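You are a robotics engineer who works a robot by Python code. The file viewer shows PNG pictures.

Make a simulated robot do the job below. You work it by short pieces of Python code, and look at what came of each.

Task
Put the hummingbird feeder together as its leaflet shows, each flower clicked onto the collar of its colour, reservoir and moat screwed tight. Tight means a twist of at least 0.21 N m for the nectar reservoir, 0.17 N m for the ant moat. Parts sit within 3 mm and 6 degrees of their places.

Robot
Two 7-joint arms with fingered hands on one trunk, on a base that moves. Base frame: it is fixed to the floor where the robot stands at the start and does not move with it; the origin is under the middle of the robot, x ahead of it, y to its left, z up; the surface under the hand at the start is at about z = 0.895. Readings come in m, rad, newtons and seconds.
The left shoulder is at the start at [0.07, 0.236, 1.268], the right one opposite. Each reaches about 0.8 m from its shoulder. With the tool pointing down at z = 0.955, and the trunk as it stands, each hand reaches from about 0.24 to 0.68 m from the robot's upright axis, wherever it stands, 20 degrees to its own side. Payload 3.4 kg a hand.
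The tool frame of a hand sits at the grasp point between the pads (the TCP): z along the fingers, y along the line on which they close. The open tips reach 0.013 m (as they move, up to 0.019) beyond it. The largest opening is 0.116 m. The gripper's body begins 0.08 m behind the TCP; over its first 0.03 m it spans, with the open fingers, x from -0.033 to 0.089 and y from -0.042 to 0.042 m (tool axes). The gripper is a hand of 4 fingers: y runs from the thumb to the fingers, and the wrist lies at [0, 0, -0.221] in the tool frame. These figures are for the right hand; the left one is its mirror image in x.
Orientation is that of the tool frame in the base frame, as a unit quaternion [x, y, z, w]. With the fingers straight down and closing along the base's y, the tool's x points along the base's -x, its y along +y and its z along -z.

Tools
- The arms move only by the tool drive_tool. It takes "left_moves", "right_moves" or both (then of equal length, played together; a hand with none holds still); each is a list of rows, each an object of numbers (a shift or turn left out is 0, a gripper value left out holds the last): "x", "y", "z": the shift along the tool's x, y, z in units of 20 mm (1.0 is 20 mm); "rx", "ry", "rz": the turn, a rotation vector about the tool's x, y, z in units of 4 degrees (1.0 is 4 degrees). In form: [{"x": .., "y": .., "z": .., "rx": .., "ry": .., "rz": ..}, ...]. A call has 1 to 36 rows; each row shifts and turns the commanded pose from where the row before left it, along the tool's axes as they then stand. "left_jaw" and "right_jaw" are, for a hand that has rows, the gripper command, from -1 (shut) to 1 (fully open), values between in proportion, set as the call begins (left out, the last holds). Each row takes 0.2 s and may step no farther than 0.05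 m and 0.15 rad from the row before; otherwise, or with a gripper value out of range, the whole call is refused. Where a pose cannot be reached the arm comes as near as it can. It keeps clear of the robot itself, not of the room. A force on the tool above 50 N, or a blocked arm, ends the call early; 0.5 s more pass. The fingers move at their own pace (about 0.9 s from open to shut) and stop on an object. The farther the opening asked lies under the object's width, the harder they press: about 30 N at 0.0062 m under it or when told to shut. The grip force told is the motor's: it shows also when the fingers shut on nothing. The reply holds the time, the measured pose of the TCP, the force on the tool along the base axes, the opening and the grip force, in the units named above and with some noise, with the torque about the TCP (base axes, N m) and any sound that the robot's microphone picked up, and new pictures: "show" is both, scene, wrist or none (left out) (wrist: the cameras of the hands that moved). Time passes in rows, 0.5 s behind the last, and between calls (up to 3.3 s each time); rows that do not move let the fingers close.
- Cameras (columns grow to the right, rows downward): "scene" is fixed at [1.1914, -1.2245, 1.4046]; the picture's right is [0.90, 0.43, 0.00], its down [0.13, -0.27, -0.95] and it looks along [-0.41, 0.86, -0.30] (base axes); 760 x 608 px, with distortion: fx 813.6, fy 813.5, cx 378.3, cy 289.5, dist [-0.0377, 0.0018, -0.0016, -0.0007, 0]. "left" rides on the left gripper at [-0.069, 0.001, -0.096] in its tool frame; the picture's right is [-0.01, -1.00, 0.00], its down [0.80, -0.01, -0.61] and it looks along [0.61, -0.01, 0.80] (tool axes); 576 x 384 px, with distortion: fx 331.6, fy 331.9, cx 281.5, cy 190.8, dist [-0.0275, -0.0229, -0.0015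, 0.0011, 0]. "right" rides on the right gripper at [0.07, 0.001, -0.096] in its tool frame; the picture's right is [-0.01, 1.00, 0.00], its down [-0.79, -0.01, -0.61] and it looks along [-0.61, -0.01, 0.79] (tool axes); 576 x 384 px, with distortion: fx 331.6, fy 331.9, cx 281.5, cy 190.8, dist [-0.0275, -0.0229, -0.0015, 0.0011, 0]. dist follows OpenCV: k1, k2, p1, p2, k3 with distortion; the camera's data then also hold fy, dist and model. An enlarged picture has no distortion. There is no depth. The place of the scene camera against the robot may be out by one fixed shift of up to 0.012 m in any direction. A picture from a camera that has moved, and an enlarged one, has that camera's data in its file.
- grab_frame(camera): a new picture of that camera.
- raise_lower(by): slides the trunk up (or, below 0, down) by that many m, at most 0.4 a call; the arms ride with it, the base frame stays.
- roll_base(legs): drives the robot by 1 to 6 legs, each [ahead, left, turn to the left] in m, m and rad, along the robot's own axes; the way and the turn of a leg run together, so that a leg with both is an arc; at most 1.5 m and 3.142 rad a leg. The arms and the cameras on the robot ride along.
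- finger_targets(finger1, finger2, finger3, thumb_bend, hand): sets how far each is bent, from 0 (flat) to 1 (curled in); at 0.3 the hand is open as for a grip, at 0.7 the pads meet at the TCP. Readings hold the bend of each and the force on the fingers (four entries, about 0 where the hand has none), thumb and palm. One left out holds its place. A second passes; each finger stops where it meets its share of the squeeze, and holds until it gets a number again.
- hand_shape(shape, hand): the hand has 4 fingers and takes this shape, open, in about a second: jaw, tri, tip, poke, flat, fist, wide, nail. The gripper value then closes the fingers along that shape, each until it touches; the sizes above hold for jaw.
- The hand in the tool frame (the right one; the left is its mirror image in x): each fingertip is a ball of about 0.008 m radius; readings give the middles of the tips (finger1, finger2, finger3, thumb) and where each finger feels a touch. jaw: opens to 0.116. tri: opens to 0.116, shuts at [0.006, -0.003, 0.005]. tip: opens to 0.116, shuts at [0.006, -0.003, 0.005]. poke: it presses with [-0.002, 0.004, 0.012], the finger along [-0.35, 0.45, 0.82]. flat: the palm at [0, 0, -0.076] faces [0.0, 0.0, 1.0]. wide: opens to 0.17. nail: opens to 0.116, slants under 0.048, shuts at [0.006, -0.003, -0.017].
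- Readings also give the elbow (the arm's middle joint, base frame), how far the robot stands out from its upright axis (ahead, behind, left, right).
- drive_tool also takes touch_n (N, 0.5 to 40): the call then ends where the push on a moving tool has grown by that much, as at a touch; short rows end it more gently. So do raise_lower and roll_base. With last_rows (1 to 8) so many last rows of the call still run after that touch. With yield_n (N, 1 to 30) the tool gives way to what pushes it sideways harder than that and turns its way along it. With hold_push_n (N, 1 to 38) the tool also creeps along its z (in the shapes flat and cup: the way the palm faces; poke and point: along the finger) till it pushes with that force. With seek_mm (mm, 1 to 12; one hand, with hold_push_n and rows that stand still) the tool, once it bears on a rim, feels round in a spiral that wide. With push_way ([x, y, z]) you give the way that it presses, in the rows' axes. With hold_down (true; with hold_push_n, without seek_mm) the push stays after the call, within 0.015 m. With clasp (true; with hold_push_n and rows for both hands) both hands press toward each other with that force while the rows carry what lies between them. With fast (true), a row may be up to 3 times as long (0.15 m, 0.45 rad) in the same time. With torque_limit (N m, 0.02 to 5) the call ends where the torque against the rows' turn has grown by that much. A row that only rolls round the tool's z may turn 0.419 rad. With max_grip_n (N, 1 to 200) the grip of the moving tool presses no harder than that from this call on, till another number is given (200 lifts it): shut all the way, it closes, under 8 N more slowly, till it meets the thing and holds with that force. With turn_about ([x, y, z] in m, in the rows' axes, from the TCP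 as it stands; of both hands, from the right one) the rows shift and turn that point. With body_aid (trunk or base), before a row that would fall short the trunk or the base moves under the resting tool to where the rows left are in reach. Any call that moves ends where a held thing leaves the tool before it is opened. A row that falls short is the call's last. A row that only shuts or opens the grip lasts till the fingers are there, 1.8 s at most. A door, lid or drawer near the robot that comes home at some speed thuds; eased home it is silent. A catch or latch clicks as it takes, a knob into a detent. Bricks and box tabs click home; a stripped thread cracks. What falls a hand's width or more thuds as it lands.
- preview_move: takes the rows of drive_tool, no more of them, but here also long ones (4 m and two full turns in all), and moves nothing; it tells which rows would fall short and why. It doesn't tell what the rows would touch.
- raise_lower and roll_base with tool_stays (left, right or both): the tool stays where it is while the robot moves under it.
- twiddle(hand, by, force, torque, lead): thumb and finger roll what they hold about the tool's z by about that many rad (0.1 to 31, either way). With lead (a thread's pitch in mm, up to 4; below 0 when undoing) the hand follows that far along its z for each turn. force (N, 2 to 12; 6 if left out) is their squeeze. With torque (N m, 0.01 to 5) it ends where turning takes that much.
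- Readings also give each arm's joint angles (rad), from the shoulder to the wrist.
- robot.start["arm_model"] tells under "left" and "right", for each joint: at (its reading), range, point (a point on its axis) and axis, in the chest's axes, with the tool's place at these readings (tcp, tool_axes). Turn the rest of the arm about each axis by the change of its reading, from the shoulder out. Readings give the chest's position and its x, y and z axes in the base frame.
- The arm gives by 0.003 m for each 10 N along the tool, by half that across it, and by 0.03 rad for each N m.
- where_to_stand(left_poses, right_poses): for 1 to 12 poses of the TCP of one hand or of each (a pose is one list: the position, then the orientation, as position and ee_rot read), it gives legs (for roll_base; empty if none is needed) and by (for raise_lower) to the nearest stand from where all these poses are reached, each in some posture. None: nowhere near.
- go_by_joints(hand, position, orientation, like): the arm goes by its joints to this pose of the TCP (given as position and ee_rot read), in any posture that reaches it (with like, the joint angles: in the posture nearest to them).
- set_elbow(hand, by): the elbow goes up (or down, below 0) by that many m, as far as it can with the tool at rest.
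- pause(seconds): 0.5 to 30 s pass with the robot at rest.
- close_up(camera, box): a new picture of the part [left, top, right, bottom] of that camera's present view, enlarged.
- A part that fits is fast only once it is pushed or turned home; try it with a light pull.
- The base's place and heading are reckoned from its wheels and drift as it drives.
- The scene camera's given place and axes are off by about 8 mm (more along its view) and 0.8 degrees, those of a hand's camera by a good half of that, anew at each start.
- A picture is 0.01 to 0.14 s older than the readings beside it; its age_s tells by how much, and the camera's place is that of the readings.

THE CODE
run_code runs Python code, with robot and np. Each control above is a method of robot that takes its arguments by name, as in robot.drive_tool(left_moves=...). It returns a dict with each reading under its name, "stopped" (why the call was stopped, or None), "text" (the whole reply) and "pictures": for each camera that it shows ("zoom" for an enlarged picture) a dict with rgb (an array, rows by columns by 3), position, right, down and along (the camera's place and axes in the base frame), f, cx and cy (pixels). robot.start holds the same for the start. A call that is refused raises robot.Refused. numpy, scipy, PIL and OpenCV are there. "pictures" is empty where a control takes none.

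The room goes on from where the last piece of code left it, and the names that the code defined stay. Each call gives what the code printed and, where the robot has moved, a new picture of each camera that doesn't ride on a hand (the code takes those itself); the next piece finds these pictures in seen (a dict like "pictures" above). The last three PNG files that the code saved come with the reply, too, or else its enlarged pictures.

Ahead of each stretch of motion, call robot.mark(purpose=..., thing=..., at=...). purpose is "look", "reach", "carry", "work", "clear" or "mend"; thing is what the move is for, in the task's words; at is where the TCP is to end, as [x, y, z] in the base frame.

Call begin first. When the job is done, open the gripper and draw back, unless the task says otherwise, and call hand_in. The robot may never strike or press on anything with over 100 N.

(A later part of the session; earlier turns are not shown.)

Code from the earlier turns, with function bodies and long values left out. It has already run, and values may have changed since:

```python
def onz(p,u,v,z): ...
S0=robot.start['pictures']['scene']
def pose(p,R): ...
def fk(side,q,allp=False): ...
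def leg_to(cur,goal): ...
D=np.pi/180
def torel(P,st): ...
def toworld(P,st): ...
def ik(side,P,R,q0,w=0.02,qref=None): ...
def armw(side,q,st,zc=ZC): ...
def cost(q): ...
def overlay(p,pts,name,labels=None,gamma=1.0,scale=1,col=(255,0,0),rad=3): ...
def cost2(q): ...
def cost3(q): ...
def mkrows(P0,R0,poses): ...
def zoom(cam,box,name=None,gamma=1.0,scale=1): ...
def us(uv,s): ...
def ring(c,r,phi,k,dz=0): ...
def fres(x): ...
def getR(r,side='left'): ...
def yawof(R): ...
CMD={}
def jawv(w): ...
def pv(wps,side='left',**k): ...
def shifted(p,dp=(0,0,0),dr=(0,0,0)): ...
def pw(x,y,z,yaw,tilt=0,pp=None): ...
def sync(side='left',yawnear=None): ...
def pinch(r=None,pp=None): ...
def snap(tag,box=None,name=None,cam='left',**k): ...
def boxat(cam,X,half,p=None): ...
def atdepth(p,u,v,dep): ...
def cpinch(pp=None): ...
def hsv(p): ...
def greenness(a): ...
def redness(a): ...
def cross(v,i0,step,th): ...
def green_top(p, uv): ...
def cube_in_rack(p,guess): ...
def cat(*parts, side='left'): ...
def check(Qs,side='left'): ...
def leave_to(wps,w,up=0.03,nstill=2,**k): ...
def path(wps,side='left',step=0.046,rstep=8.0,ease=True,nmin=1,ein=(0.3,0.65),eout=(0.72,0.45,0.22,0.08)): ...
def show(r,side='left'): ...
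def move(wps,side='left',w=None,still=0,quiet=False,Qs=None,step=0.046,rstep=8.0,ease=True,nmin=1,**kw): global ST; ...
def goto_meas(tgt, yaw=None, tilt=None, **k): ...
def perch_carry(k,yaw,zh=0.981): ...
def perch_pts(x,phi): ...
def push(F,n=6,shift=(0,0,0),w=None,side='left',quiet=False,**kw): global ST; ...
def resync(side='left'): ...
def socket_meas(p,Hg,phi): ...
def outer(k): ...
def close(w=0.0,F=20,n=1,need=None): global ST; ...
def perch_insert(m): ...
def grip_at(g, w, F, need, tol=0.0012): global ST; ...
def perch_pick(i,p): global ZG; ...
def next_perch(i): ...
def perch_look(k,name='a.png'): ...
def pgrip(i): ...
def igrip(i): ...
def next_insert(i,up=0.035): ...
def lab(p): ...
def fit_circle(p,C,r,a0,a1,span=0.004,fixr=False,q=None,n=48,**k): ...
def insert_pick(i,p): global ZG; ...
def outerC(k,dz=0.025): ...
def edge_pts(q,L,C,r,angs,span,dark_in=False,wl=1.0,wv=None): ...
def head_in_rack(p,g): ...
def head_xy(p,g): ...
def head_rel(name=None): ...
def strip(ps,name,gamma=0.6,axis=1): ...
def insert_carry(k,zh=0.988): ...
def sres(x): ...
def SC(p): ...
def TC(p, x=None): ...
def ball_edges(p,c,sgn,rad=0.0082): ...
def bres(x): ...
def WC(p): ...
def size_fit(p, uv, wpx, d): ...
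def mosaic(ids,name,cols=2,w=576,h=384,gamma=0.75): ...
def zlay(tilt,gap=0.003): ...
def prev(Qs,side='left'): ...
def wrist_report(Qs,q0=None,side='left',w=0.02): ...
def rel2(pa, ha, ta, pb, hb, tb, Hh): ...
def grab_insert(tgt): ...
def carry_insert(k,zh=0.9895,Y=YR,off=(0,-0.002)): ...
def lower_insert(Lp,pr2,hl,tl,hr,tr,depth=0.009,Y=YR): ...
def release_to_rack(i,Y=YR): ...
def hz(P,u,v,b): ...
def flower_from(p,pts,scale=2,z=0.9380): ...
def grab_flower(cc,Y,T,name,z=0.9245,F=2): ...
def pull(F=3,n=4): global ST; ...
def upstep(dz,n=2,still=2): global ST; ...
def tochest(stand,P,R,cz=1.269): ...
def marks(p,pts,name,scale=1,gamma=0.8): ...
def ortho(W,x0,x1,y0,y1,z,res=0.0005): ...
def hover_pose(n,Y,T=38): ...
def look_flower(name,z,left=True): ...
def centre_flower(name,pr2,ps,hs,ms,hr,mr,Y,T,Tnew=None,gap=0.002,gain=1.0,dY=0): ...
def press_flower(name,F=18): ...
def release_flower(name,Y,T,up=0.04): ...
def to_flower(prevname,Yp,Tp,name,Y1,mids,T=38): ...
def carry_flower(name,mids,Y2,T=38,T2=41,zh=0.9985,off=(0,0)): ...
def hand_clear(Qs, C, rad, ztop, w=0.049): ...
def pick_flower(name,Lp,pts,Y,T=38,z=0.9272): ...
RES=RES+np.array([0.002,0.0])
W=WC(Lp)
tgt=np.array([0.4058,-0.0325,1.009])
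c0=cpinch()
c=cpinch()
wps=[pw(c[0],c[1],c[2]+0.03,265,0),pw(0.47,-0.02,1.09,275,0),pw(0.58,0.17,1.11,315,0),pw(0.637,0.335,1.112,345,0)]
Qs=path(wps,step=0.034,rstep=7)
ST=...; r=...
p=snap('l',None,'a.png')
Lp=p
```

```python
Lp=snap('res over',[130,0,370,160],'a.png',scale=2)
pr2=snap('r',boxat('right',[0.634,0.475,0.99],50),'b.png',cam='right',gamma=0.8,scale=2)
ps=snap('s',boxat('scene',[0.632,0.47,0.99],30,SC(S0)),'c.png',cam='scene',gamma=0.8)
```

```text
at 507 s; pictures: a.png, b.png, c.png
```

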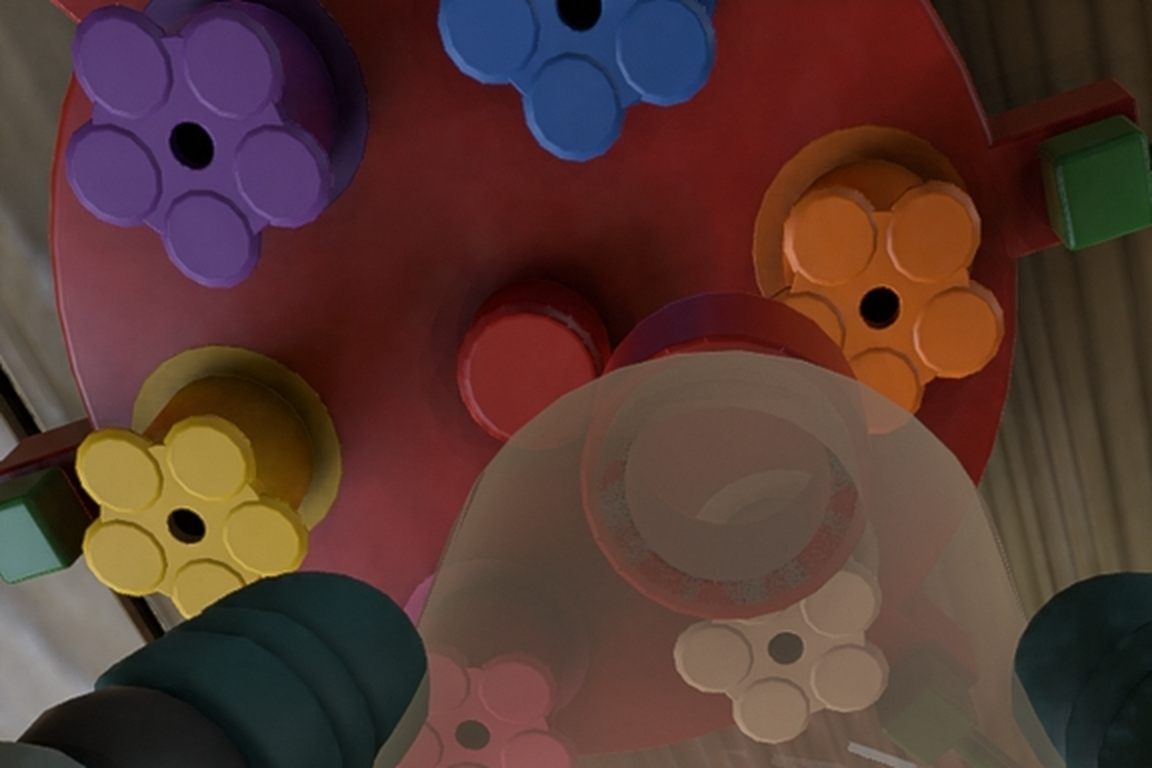

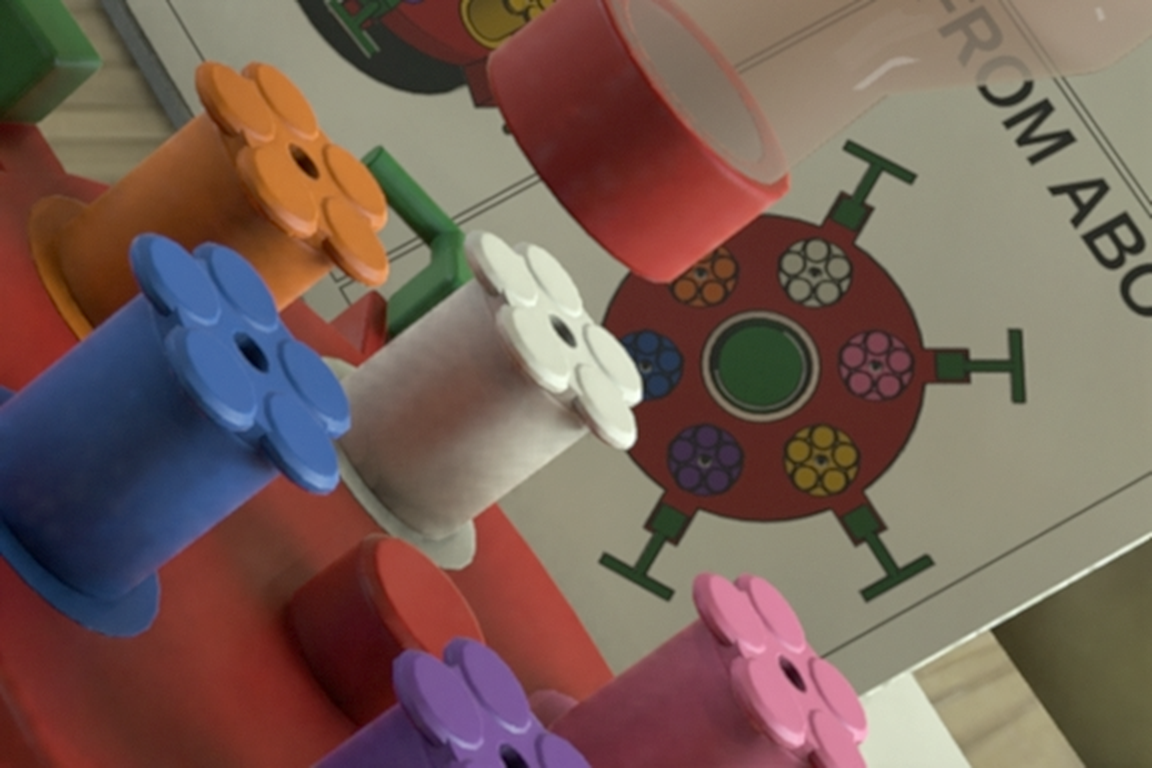

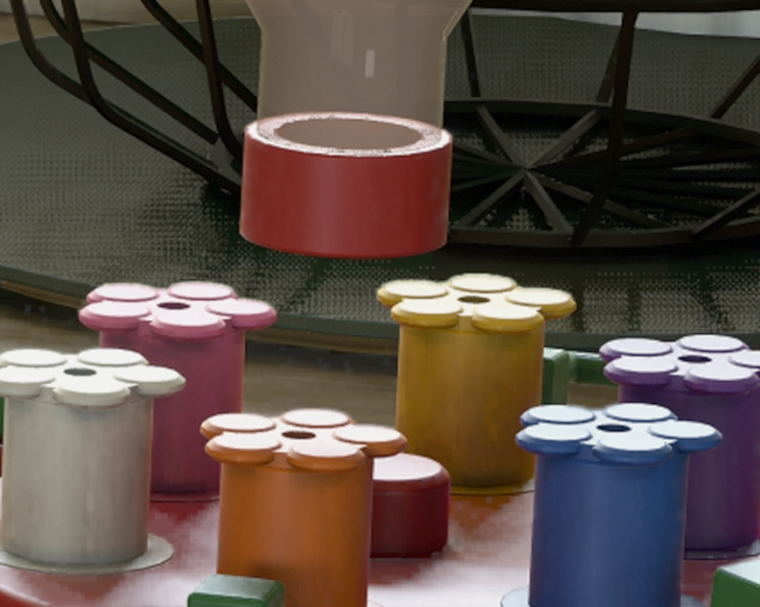

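```python
def inter(a,b,c,d):
    a,b,c,d=[np.r_[x,1.0] for x in (a,b,c,d)]; x=np.cross(np.cross(a,b),np.cross(c,d)); return x[:2]/x[2]
W=WC(Lp)
hl=[(192,146),(579,9),(880,307),(786,648),(472,735),(186,525)]
for z in (0.976,0.978):
    P=np.array([onz(W,*us(q,2),z) for q in hl]); print(z,P.mean(0),np.linalg.norm(P-P.mean(0),axis=1).round(4))
print('boss',onz(W,*us((528,373),2),0.9555),'ring top',onz(W,*us((727,487),2),pinch()[2]-0.1015+0.0183),'pinch',pinch())
cs=inter((173,306),(613,428),(474,299),(297,435)); cs2=inter((173,306),(613,428),(695,359),(79,372)); print(cs,cs2)
cr=inter((252,352),(793,676),(563,331),(512,765)); print(cr)
Hc=np.r_[P.mean(0)[:2],0.977]
db=rel2(SC(ps),cs,(343,236),pr2,us(cr,2),us((574.5,172),2),Hc); dt=rel2(SC(ps),cs,(348,136),pr2,us(cr,2),us((701,86),2),Hc)
print(db*1000,dt*1000,'neck-pinch',(Hc+db-pinch())*1000)
```

```text
0.976 [0.6298 0.4894 0.976 ] [0.0572 0.057  0.0573 0.0573 0.0576 0.0573]
0.978 [0.6304 0.489  0.978 ] [0.0567 0.0565 0.0568 0.0568 0.0571 0.0568]
boss [0.6304 0.4898 0.9555] ring top [0.6329 0.4551 1.0282] pinch [0.6342 0.4549 1.1114]
[387.4888 365.4719] [387.5484 365.4884]
[540.2465 524.6282]
[  1.9681 -32.6051  30.4763] [  1.539  -31.5033  49.0557] neck-pinch [  -1.8035    1.4466 -103.9237]
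at 507 s; pictures: none, as the robot has not moved
```

```python
c0=cpinch(); c=c0-np.r_[db[:2],0]
Qs=path([pw(c[0],c[1]-0.004,c0[2]-0.010,343,0),pw(c[0],c[1],c0[2]-0.028,342,0),pw(c[0],c[1],c0[2]-0.048,342,0)],step=0.012); check(Qs); print(len(Qs))
robot.mark(purpose='carry',thing='nectar reservoir',at=[float(v) for v in Qs[-1][:3]])
r=move(None,Qs=Qs,still=2)
Lp=snap('res over',[180,20,380,153],'a.png',scale=2)
pr2=snap('r',boxat('right',[0.631,0.489,0.968],40),'b.png',cam='right',gamma=0.8,scale=2)
ps=snap('s',boxat('scene',[0.631,0.482,0.968],27,SC(S0)),'c.png',cam='scene',gamma=0.8)
```

```text
10
t 510.6 stop: None | pinch [0.6339 0.4858 1.0617] F [0.0, 0.3, 0.0] w 0.0435 g 6.0 q [1.382, 0.59, -1.222, 1.339, -1.785, 1.765, 2.8] {'left_mean force': [-0.15, -0.1, -0.85]}
   err mm [ 1.7 -1.7 -1.7] deg [ 0.11 -0.02  0.05] rows 12 elbow [0.6731, 0.1833, 1.2364]
at 511 s; pictures: scene, a.png, b.png, c.png
```

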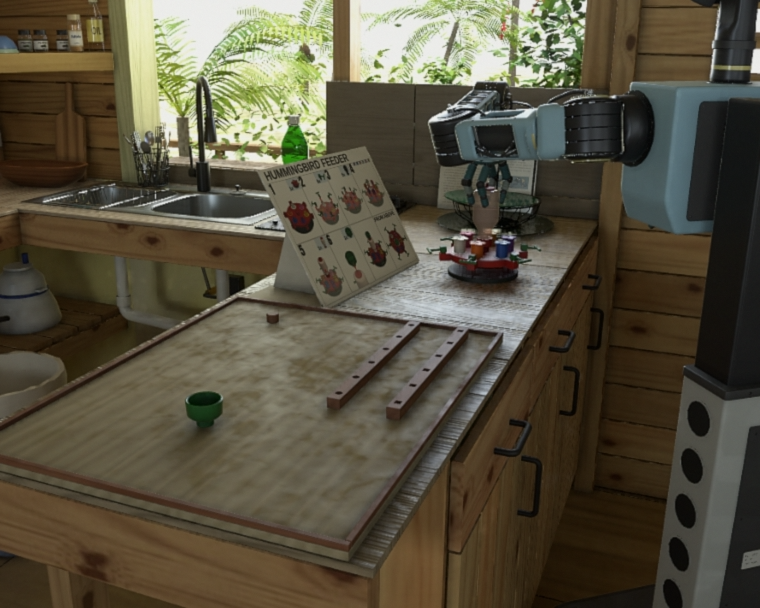

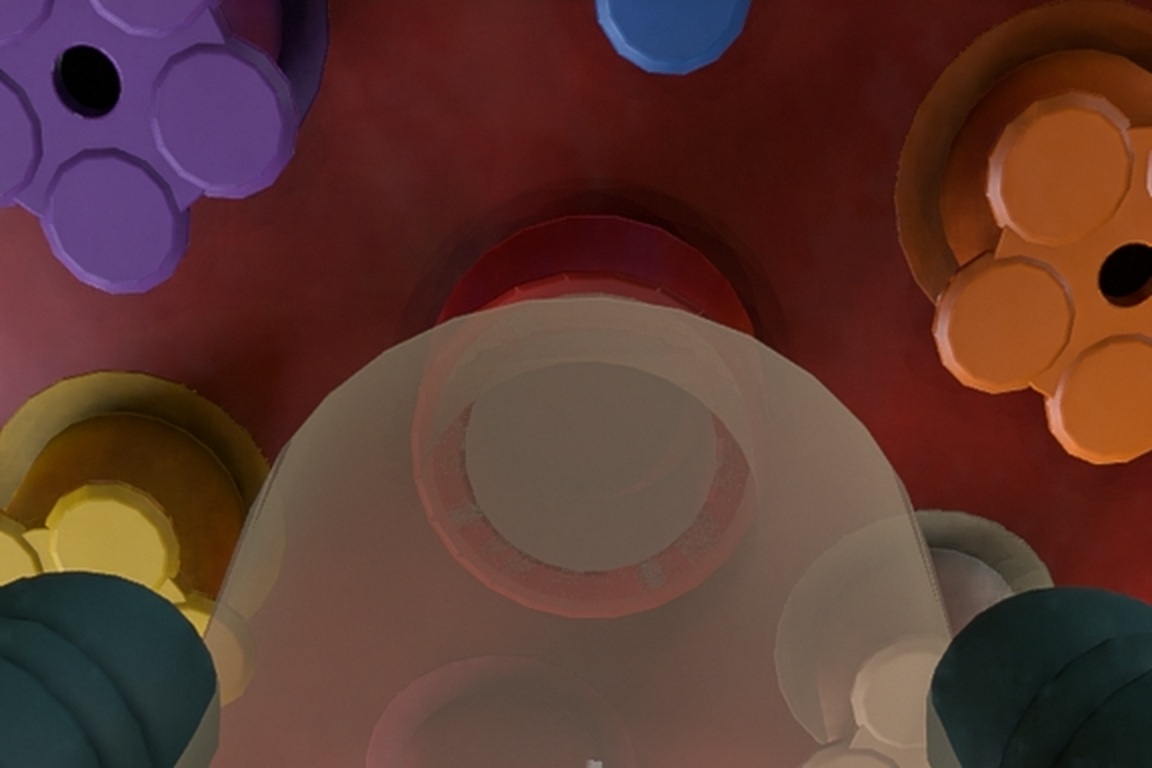

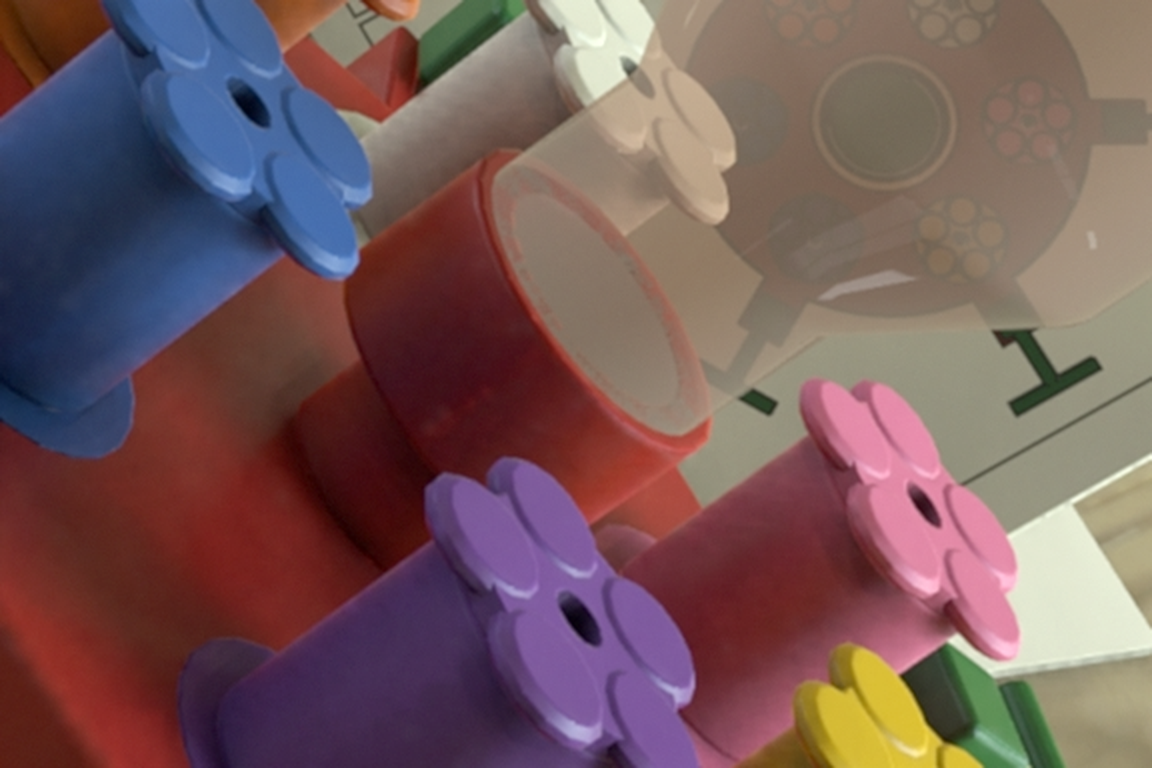

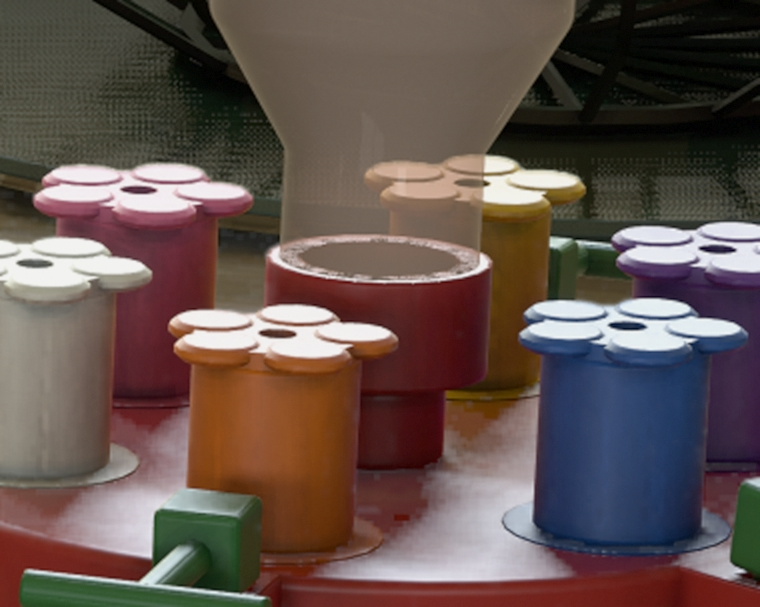

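```python
cs=inter((138,190),(626,326),(472,183),(277,333)); cr=inter((247,102),(925,507),(636,77),(580,619)); print(cs,cr)
dt=rel2(SC(ps),cs,(378.5,259),pr2,us(cr,2),us((597.5,297.5),2),Hc); print(dt*1000, 'bottom est',(dt+np.array([0.0004,-0.001,-0.0185]))*1000)
print(cpinch()-pinch())
```

```text
[376.4946 256.4657] [610.9543 319.4063]
[ 1.121  -2.3892  0.3563] bottom est [  1.521   -3.3892 -18.1437]
[-0.0017  0.0017  0.0017]
at 511 s; pictures: none, as the robot has not moved
```

```python
c0=cpinch(); c=c0+np.array([-0.0002,0.0018,-0.001])
r=move([pw(*c,342,0)],still=1)
r=push(4,n=6)
pr2=snap('r',boxat('right',[0.631,0.489,0.968],40),'b.png',cam='right',gamma=0.8,scale=2)
ps=snap('s',boxat('scene',[0.631,0.482,0.968],27,SC(S0)),'c.png',cam='scene',gamma=0.8)
print(r['left_wrist_torque'],r['left_finger forces'])
```

```text
t 511.2 stop: None | pinch [0.6324 0.4888 1.0607] F [0.4, -0.3, -1.1] w 0.0427 g 5.9 q [1.382, 0.581, -1.222, 1.326, -1.787, 1.763, 2.796] {}
   err mm [ 0.4 -0.5 -1.7] deg [ 0.11 -0.02  0.05] rows 2 elbow [0.6726, 0.1886, 1.2389]
t 512.6 stop: None | pinch [0.6328 0.4868 1.0562] F [-0.1, 0.1, 4.8] w 0.0427 g 5.5 q [1.374, 0.585, -1.225, 1.328, -1.792, 1.751, 2.794] {'left_mean force': [0.52, -0.37, 0.59]}
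   moved mm [ 0.4 -2.  -4.5]
[0.07, -0.01, -0.02] [5.1, 5.2, 5.6, 0.0, 5.1, 0.0]
at 513 s; pictures: scene, b.png, c.png
```

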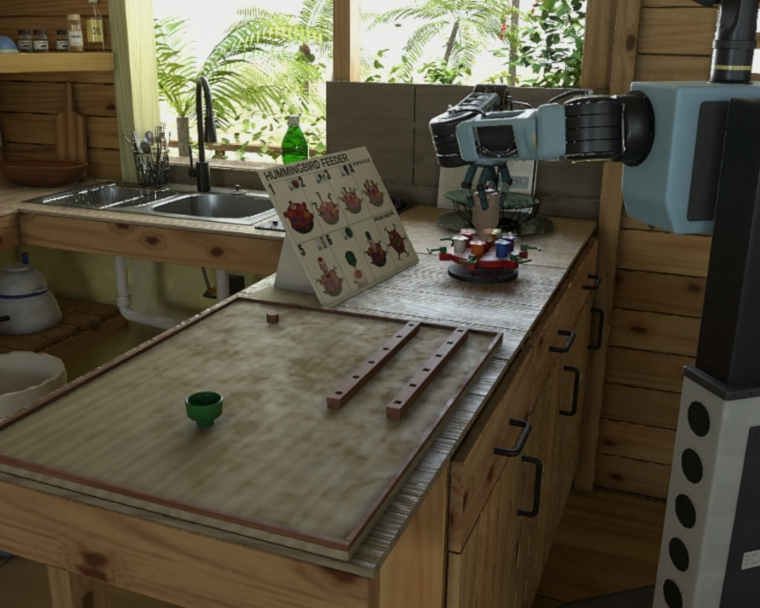

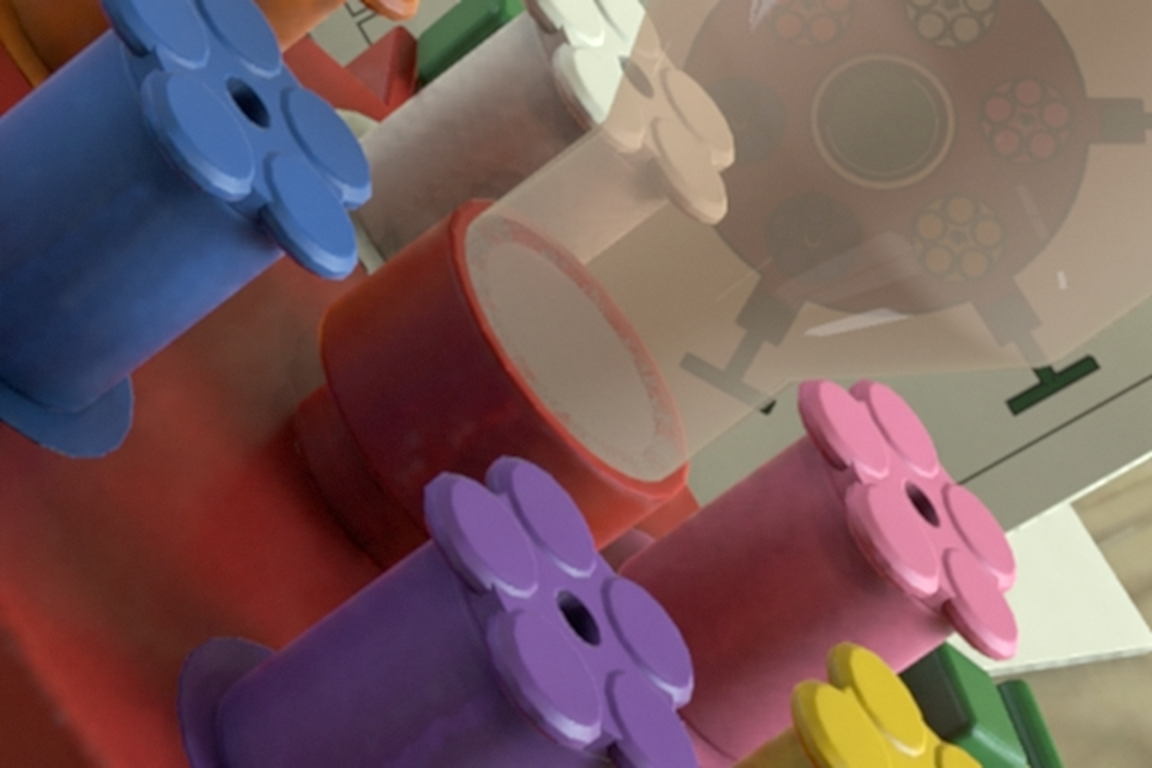

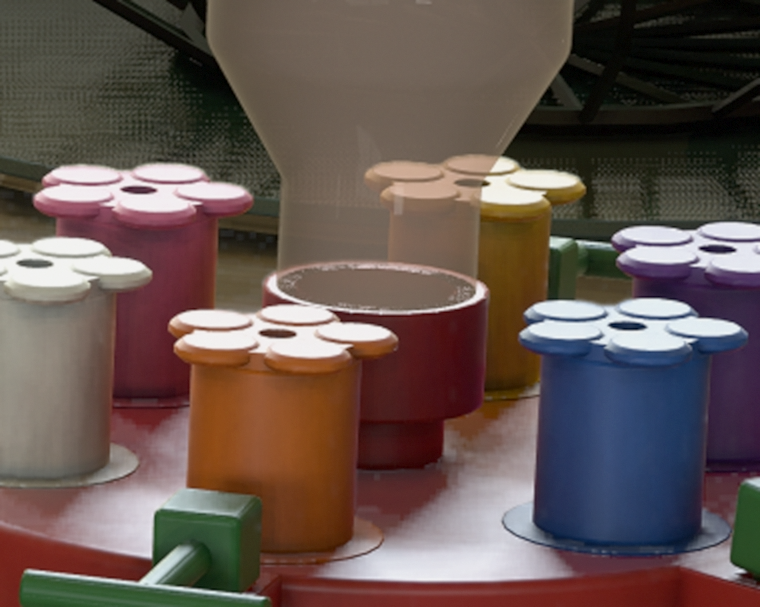

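```python
dt=rel2(SC(ps),cs,(376,287),pr2,us(cr,2),us((572,345),2),Hc); print(dt*1000)
prf=snap('r',boxat('right',[0.631,0.489,1.02],110),'b.png',cam='right',gamma=0.8,scale=2)
psf=snap('s',boxat('scene',[0.631,0.482,1.02],55,SC(S0)),'c.png',cam='scene',gamma=0.8)
Lp=snap('res on',[100,60,460,300],'a.png',scale=2)
```

```text
[ 0.2043 -0.2486 -4.9771]
at 513 s; pictures: b.png, c.png, a.png
```

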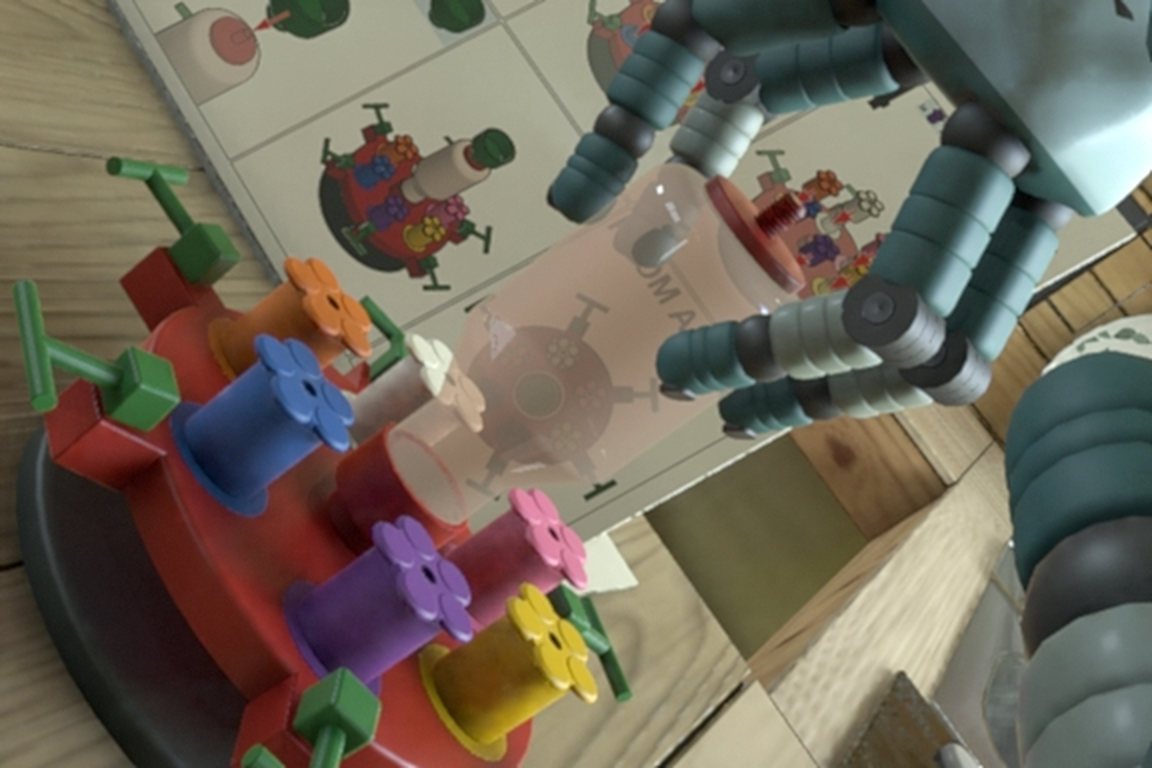

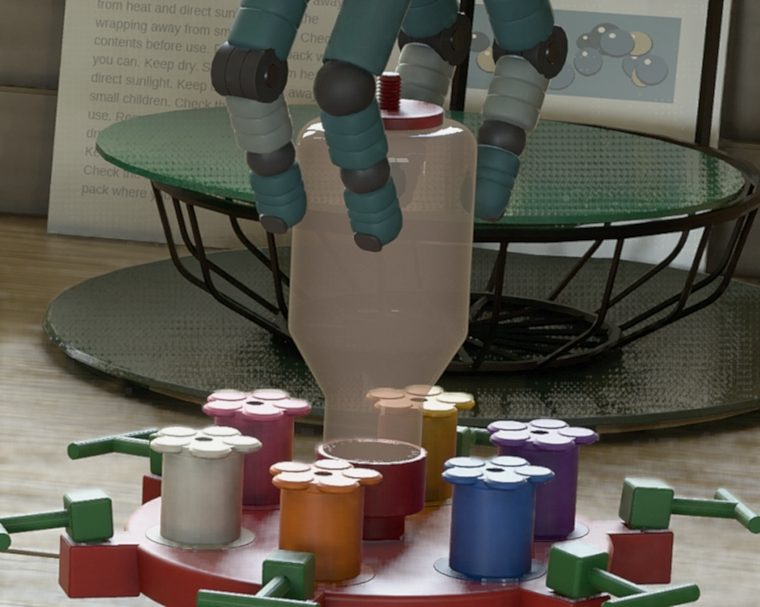

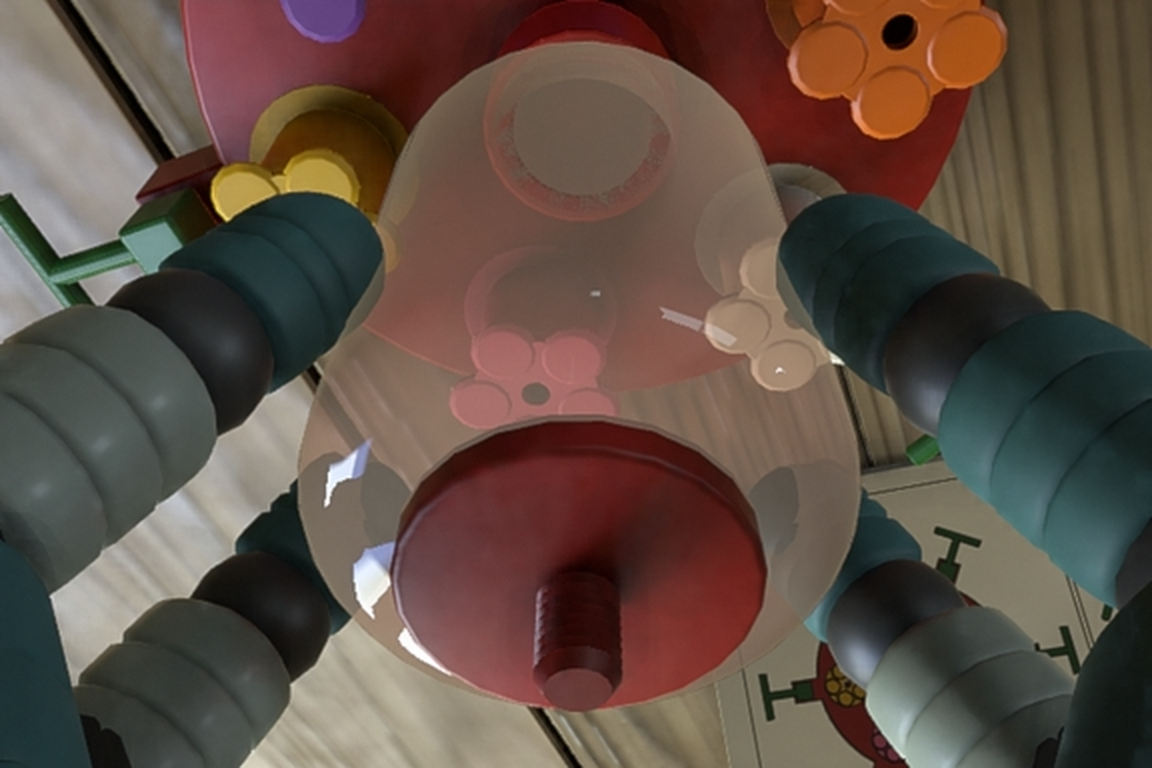

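```python
cs2=inter((255,404),(497,467),(422,400),(325,474)); cr2=inter((310,388),(554,534),(555,643),(334,301))
ds=rel2(SC(psf),cs2,(390,76),prf,us(cr2,2),us((798,205),2),Hc); print('stud top rel',ds*1000)
dn=rel2(SC(psf),cs2,(371.5,451),prf,us(cr2,2),us((428,478),2),Hc); print('ring top rel',dn*1000)
print(cpinch(),pinch(),ST['left_joint angles'],ST["left joints allow a turn about the tool's z of"])
```

```text
stud top rel [ -0.5119   1.0565 119.124 ]
ring top rel [-1.2515  0.2353 -5.5367]
[0.632  0.4893 1.0555] [0.6328 0.4868 1.0562] [1.374, 0.585, -1.225, 1.328, -1.792, 1.751, 2.794] [5.76, -0.175]
at 513 s; pictures: none, as the robot has not moved
```

```python
def turn(steps,F=4,tl=0.15,still=1,**kw):
    global ST
    y0=CMD['left']['yaw']; z0=pinch()[2]; R0=getR(ST,'left')
    rows=[{'rz':float(s/(4*D))} for s in steps]+[{}]*still
    args=dict(left_moves=rows,**kw)
    if F: args['hold_push_n']=F
    if tl: args['torque_limit']=tl
    r=robot.drive_tool(**args); ST=r
    if r['stopped']:
        m=re.search(r'row (\d+)',r['stopped']); done=sum(steps[:int(m.group(1))]) if m else sum(steps)/2
    else: done=sum(steps)
    sync('left',y0-done/D)
    print('t',r['time'],'stop',r['stopped'],'yaw',round(CMD['left']['yaw'],1),'turned',round(y0-CMD['left']['yaw'],1),'pinch',pinch(),'dz mm',round((pinch()[2]-z0)*1000,1))
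    print('   F',r['left_contact_force'],'T',r['left_wrist_torque'],'ff',r['left_finger forces'],'heard',r.get('heard'),'allow',r["left joints allow a turn about the tool's z of"],{k:v for k,v in r.items() if 'torque' in k and k not in ('left_wrist_torque','right_wrist_torque')})
    return r
import re
CMD['left']['yaw']=342
robot.mark(purpose='work',thing='screw the nectar reservoir on',at=[float(v) for v in CMD['left']['P']-[0,0,0.007]])
r=turn([0.12]+[0.25]*7+[0.12],F=4,tl=0.12)
ps=snap('s',boxat('scene',[0.631,0.482,0.968],27,SC(S0)),'c.png',cam='scene',gamma=0.8)
print(r['text'][:600])
```

```text
t 514.9 stop None yaw 228.4 turned 113.6 pinch [0.6325 0.4871 1.0553] dz mm -0.9
   F [-0.2, -2.4, 3.6] T [-0.06, -0.07, 0.04] ff [5.6, 5.8, 4.2, 0.1, 5.1, 0.1] heard None allow [3.665, -2.269] {}
time: 514.9
left_position: [0.6325, 0.4871, 1.0603]
left_ee_rot: [0.912, 0.41, 0.001, 0.0]
left_contact_force: [-0.2, -2.4, 3.6]
left_wrist_torque: [-0.06, -0.07, 0.04]
left_grip_width: 0.0426
left_gripper_force: 5.6
left_shape: tip
left_bend: [0.56, 0.56, 0.56, 0.55]
left_finger forces: [5.6, 5.8, 4.2, 0.1, 5.1, 0.1]
left_fingertips: [[-0.0184, 0.0295, 0.0044], [0.0196, 0.0284, 0.0051], [0.0188, -0.0286, 0.0045], [-0.0188, -0.0288, 0.0043]]
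left_touch: [[-0.015, 0.0237, 0.0041], [0.0148, 0.0238, 0.0046], [0.015, -0.0241, 0.0039], [-0.0154, -0.0244, 0.0036]]
left_joint angles: [1.426, 0.595, -
at 515 s; pictures: scene, c.png
```

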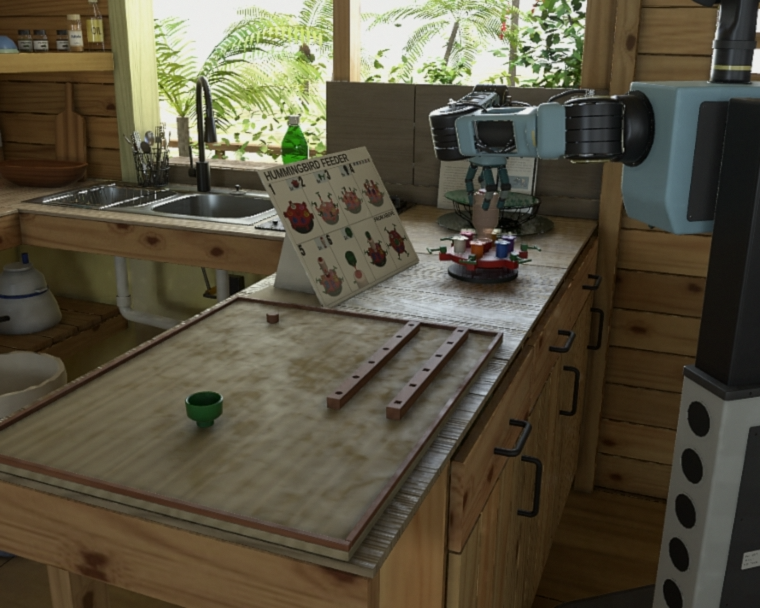

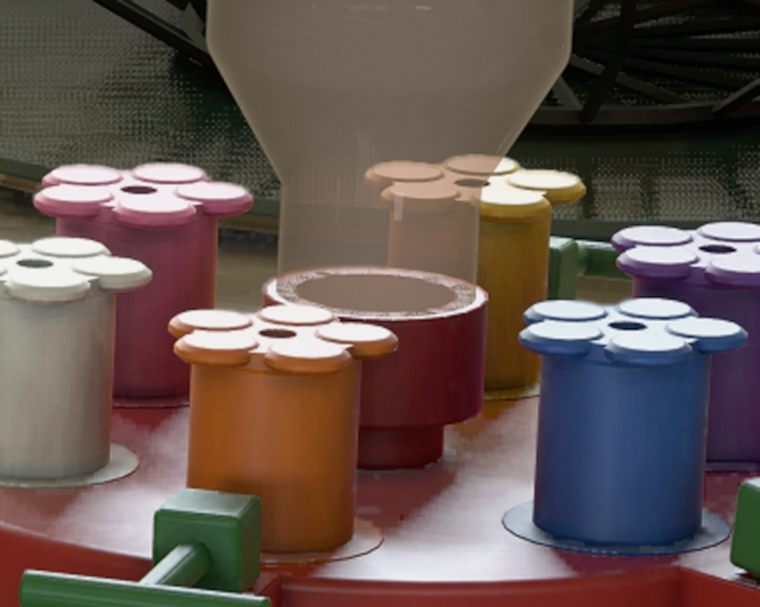

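```python
import inspect
snap('s',boxat('scene',[0.631,0.482,0.968],27,SC(S0)),'c.png',cam='scene',gamma=0.8)
print(ST['text'])
```

```text
time: 514.9
left_position: [0.6325, 0.4871, 1.0603]
left_ee_rot: [0.912, 0.41, 0.001, 0.0]
left_contact_force: [-0.2, -2.4, 3.6]
left_wrist_torque: [-0.06, -0.07, 0.04]
left_grip_width: 0.0426
left_gripper_force: 5.6
left_shape: tip
left_bend: [0.56, 0.56, 0.56, 0.55]
left_finger forces: [5.6, 5.8, 4.2, 0.1, 5.1, 0.1]
left_fingertips: [[-0.0184, 0.0295, 0.0044], [0.0196, 0.0284, 0.0051], [0.0188, -0.0286, 0.0045], [-0.0188, -0.0288, 0.0043]]
left_touch: [[-0.015, 0.0237, 0.0041], [0.0148, 0.0238, 0.0046], [0.015, -0.0241, 0.0039], [-0.0154, -0.0244, 0.0036]]
left_joint angles: [1.426, 0.595, -1.311, 1.321, -1.731, 1.71, 0.812]
left_elbow: [0.6717, 0.1873, 1.2431]
right_position: [0.9689, 0.5418, 1.1013]
right_ee_rot: [0.5, -0.465, 0.009, 0.73]
right_contact_force: [0.8, 1.3, 0.5]
right_wrist_torque: [0.03, -0.05, -0.02]
right_grip_width: 0.1157
right_gripper_force: 0.0
right_shape: jaw
right_bend: [0.3, 0.3, 0.3, 0.3]
right_finger forces: [0.1, 0.0, 0.1, 0.0, 0.0, 0.1]
right_fingertips: [[0.0189, 0.0656, 0.0045], [-0.0182, 0.0664, 0.0048], [-0.019, -0.0661, 0.0051], [0.0188, -0.066, 0.0048]]
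right_joint angles: [0.024, 0.237, 0.091, 1.888, -1.218, 1.653, 2.691]
right_elbow: [1.3057, 0.4779, 1.0082]
left joints allow a turn about the tool's z of: [3.665, -2.269]
trunk travel left (down, up): [-0.779, 0.161]
robot x, y, heading: [1.1507, 0.1972, 2.303]
stands out: [0.628, 0.263, 0.439, 0.36]
chest position: [1.1502, 0.1999, 1.2721]
chest axes: [[-0.6678, 0.7444, -0.0015], [-0.7444, -0.6678, -0.0003], [-0.0013, 0.0009, 1.0]]
at 515 s; pictures: c.png
```

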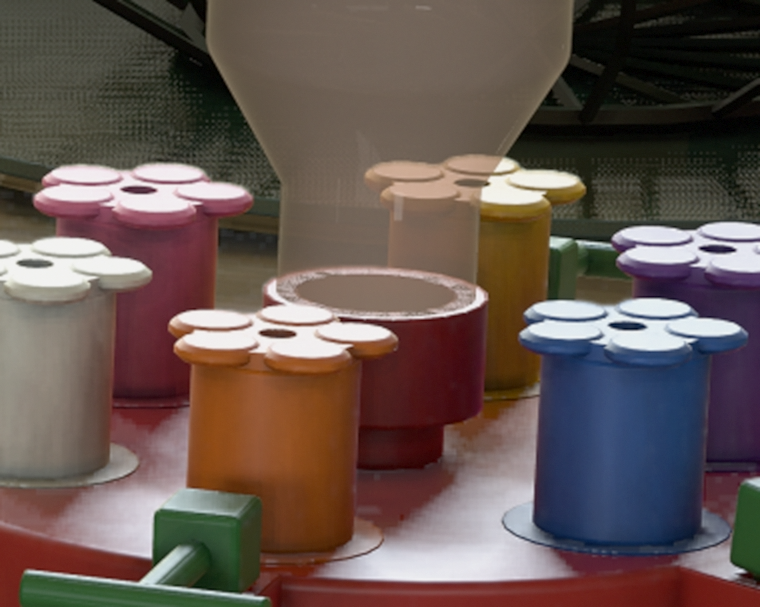

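```python
robot.mark(purpose='work',thing='nectar reservoir',at=[0.6325,0.4871,1.059])
r=turn([0.15,0.3,0.38,0.38,0.38,0.38,0.38,0.38,0.38,0.25,0.1],F=4,tl=0.12)
print(r['left_joint angles'], r['left_fingertips'])
snap('s',boxat('scene',[0.631,0.482,0.968],27,SC(S0)),'c.png',cam='scene',gamma=0.8)
```

```text
t 517.7 stop None yaw 29.8 turned 198.6 pinch [0.6326 0.4879 1.0544] dz mm -0.9
   F [-1.0, 0.1, 4.1] T [0.01, -0.02, 0.07] ff [5.0, 5.5, 5.7, 0.0, 5.2, 0.1] heard None allow [0.349, -5.585] {}
[1.485, 0.606, -1.408, 1.326, -1.672, 1.662, -2.644] [[-0.0184, 0.0295, 0.0044], [0.0187, 0.0293, 0.0044], [0.0188, -0.0286, 0.0045], [-0.0188, -0.0288, 0.0043]]
at 518 s; pictures: scene, c.png
```

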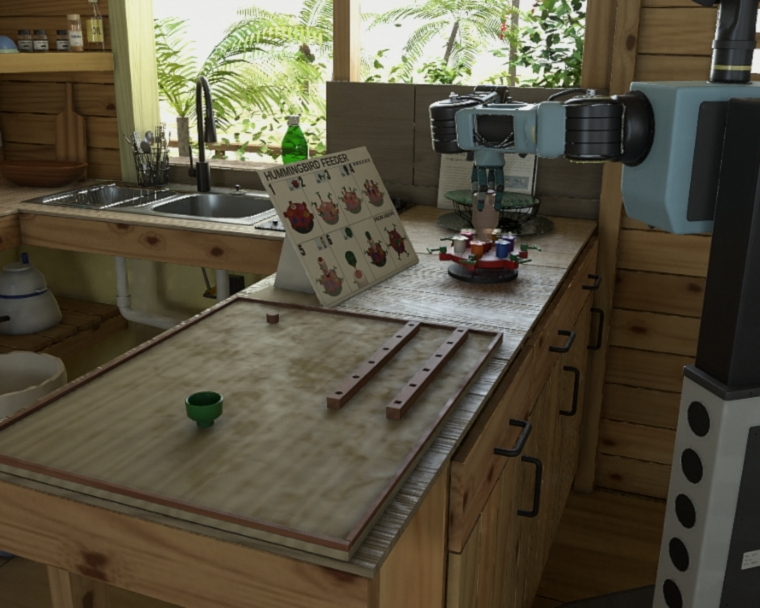

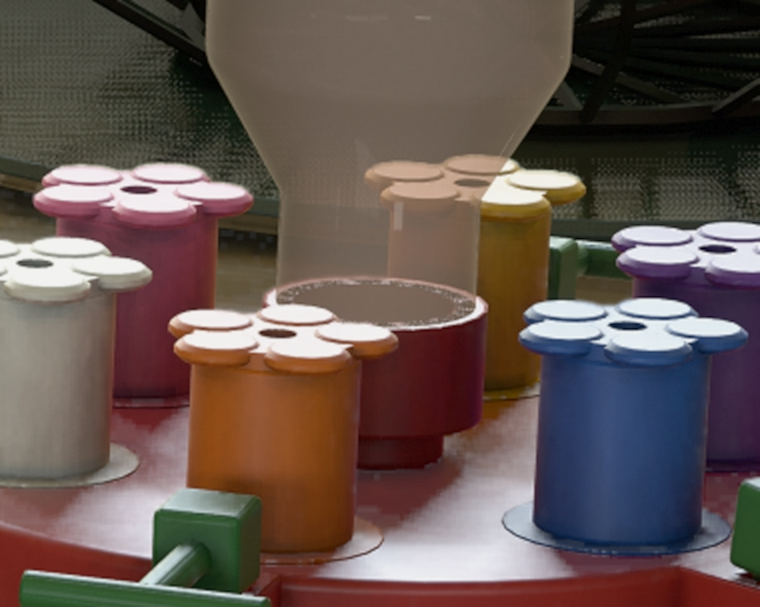

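```python
def windback(rad,w,lift=0.0015,dxy=(0,0),wait=2):
    global ST
    c=CMD['left']; y0=c['yaw']
    n=int(np.ceil((rad-0.7)/0.40)); wts=np.r_[0.12,0.28,np.full(n,0.40),0.22,0.08]; st=wts/wts.sum()*rad
    assert st.max()<0.418
    rows=[{}]*wait
    if lift or np.any(dxy):
        rows=[{}]*(wait-1)+mkrows(c['P'],c['R'],[(c['P']+[dxy[0],dxy[1],lift],c['R'])])
    rows=rows+[{'rz':float(-s/(4*D))} for s in st]
    t=robot.preview_move(left_moves=rows)['text'].split('\n')[0]; assert t.startswith('every'),t
    r=robot.drive_tool(left_moves=rows,left_jaw=jawv(w),max_grip_n=200); ST=r
    sync('left',y0+rad/D); show(r); print('   yaw',round(CMD['left']['yaw'],1),'T',r['left_wrist_torque'],'allow',r["left joints allow a turn about the tool's z of"],r['left_finger forces'])
    return r
robot.mark(purpose='work',thing='nectar reservoir',at=[0.6325,0.4878,1.057])
r=windback(5.35,0.056)
snap('s',boxat('scene',[0.631,0.482,1.02],60,SC(S0)),'c.png',cam='scene',gamma=0.8)
```

```text
t 522.4 stop: None | pinch [0.6306 0.4886 1.0537] F [-0.2, 0.5, -0.2] w 0.056 g 0.0 q [1.356, 0.572, -1.204, 1.318, -1.813, 1.763, 2.684] {}
   yaw 336.2 T [0.03, 0.01, 0.04] allow [5.585, -0.349] [0.0, 0.0, 0.0, 0.0, 0.1, 0.1]
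at 522 s; pictures: scene, c.png
```

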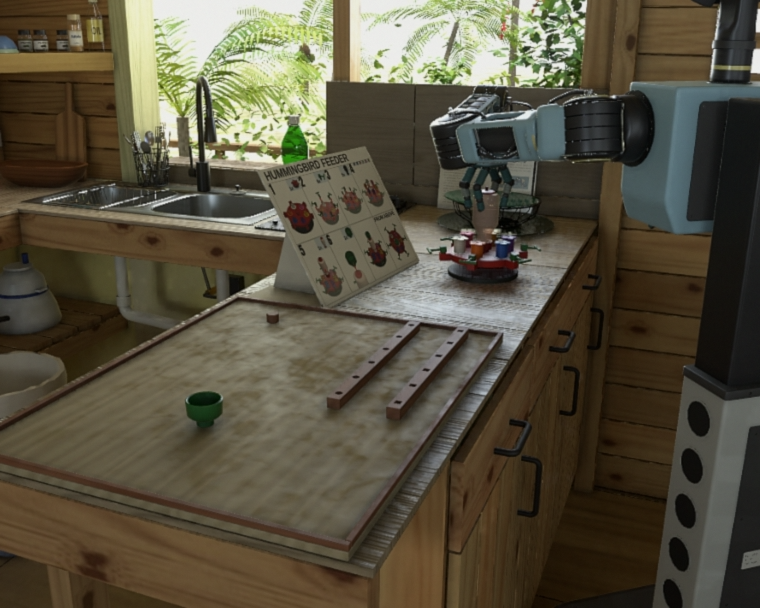

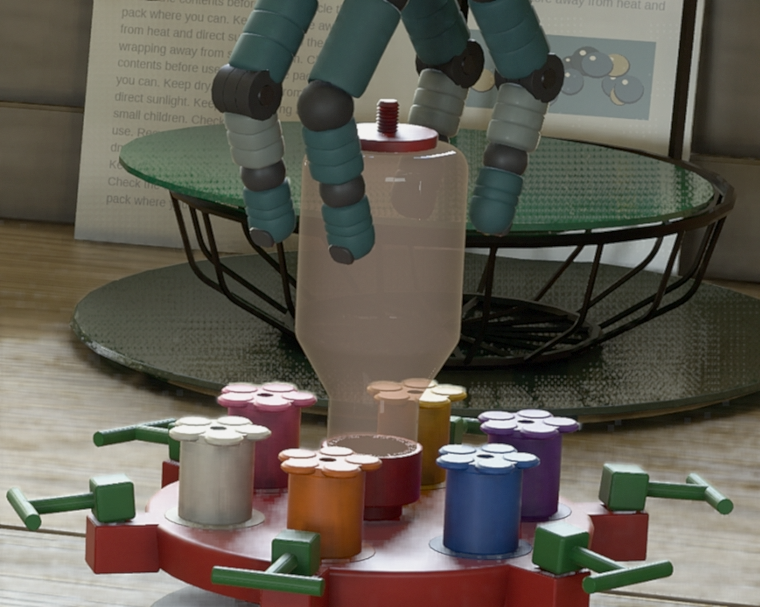

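```python
robot.mark(purpose='work',thing='nectar reservoir',at=[0.631,0.4885,1.055])
r=close(0.0,F=9,n=1)
print(r['left_wrist_torque'])
r=turn([0.12,0.25]+[0.3]*8+[0.22]*10+[0.15,0.08],F=5,tl=0.10)
print(r['text'][:400])
snap('s',boxat('scene',[0.631,0.482,0.968],27,SC(S0)),'c.png',cam='scene',gamma=0.8)
```

```text
t 523.7 stop: None | pinch [0.6304 0.4881 1.0535] F [-1.0, -2.2, -0.5] w 0.0428 g 8.6 q [1.356, 0.572, -1.204, 1.318, -1.813, 1.763, 2.681] {'left_mean force': [-0.37, -0.85, -0.1]}
   tips [[-0.0191, 0.0289, 0.0037], [0.0195, 0.0269, 0.0045], [0.0193, -0.0282, 0.0046], [-0.0187, -0.03, 0.0035]] [7.5, 6.7, 7.5, 0.1, 7.8, 0.0]
[0.03, -0.02, -0.03]
t 528.6 stop None yaw 38.4 turned 297.8 pinch [0.632  0.4872 1.0509] dz mm -2.6
   F [-1.4, -3.5, 4.2] T [-0.05, -0.03, 0.03] ff [8.2, 9.5, 9.1, 0.1, 9.4, 0.0] heard None allow [0.349, -5.585] {}
time: 528.6
left_position: [0.632, 0.4872, 1.0559]
left_ee_rot: [-0.329, 0.944, 0.001, -0.001]
left_contact_force: [-1.4, -3.5, 4.2]
left_wrist_torque: [-0.05, -0.03, 0.03]
left_grip_width: 0.0425
left_gripper_force: 8.8
left_shape: tip
left_bend: [0.56, 0.57, 0.56, 0.55]
left_finger forces: [8.2, 9.5, 9.1, 0.1, 9.4, 0.0]
left_fingertips: [[-0.0191, 0.0289, 0.0037], [0.0195, 0.0269, 0.0045], [0.01
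at 529 s; pictures: scene, c.png
```

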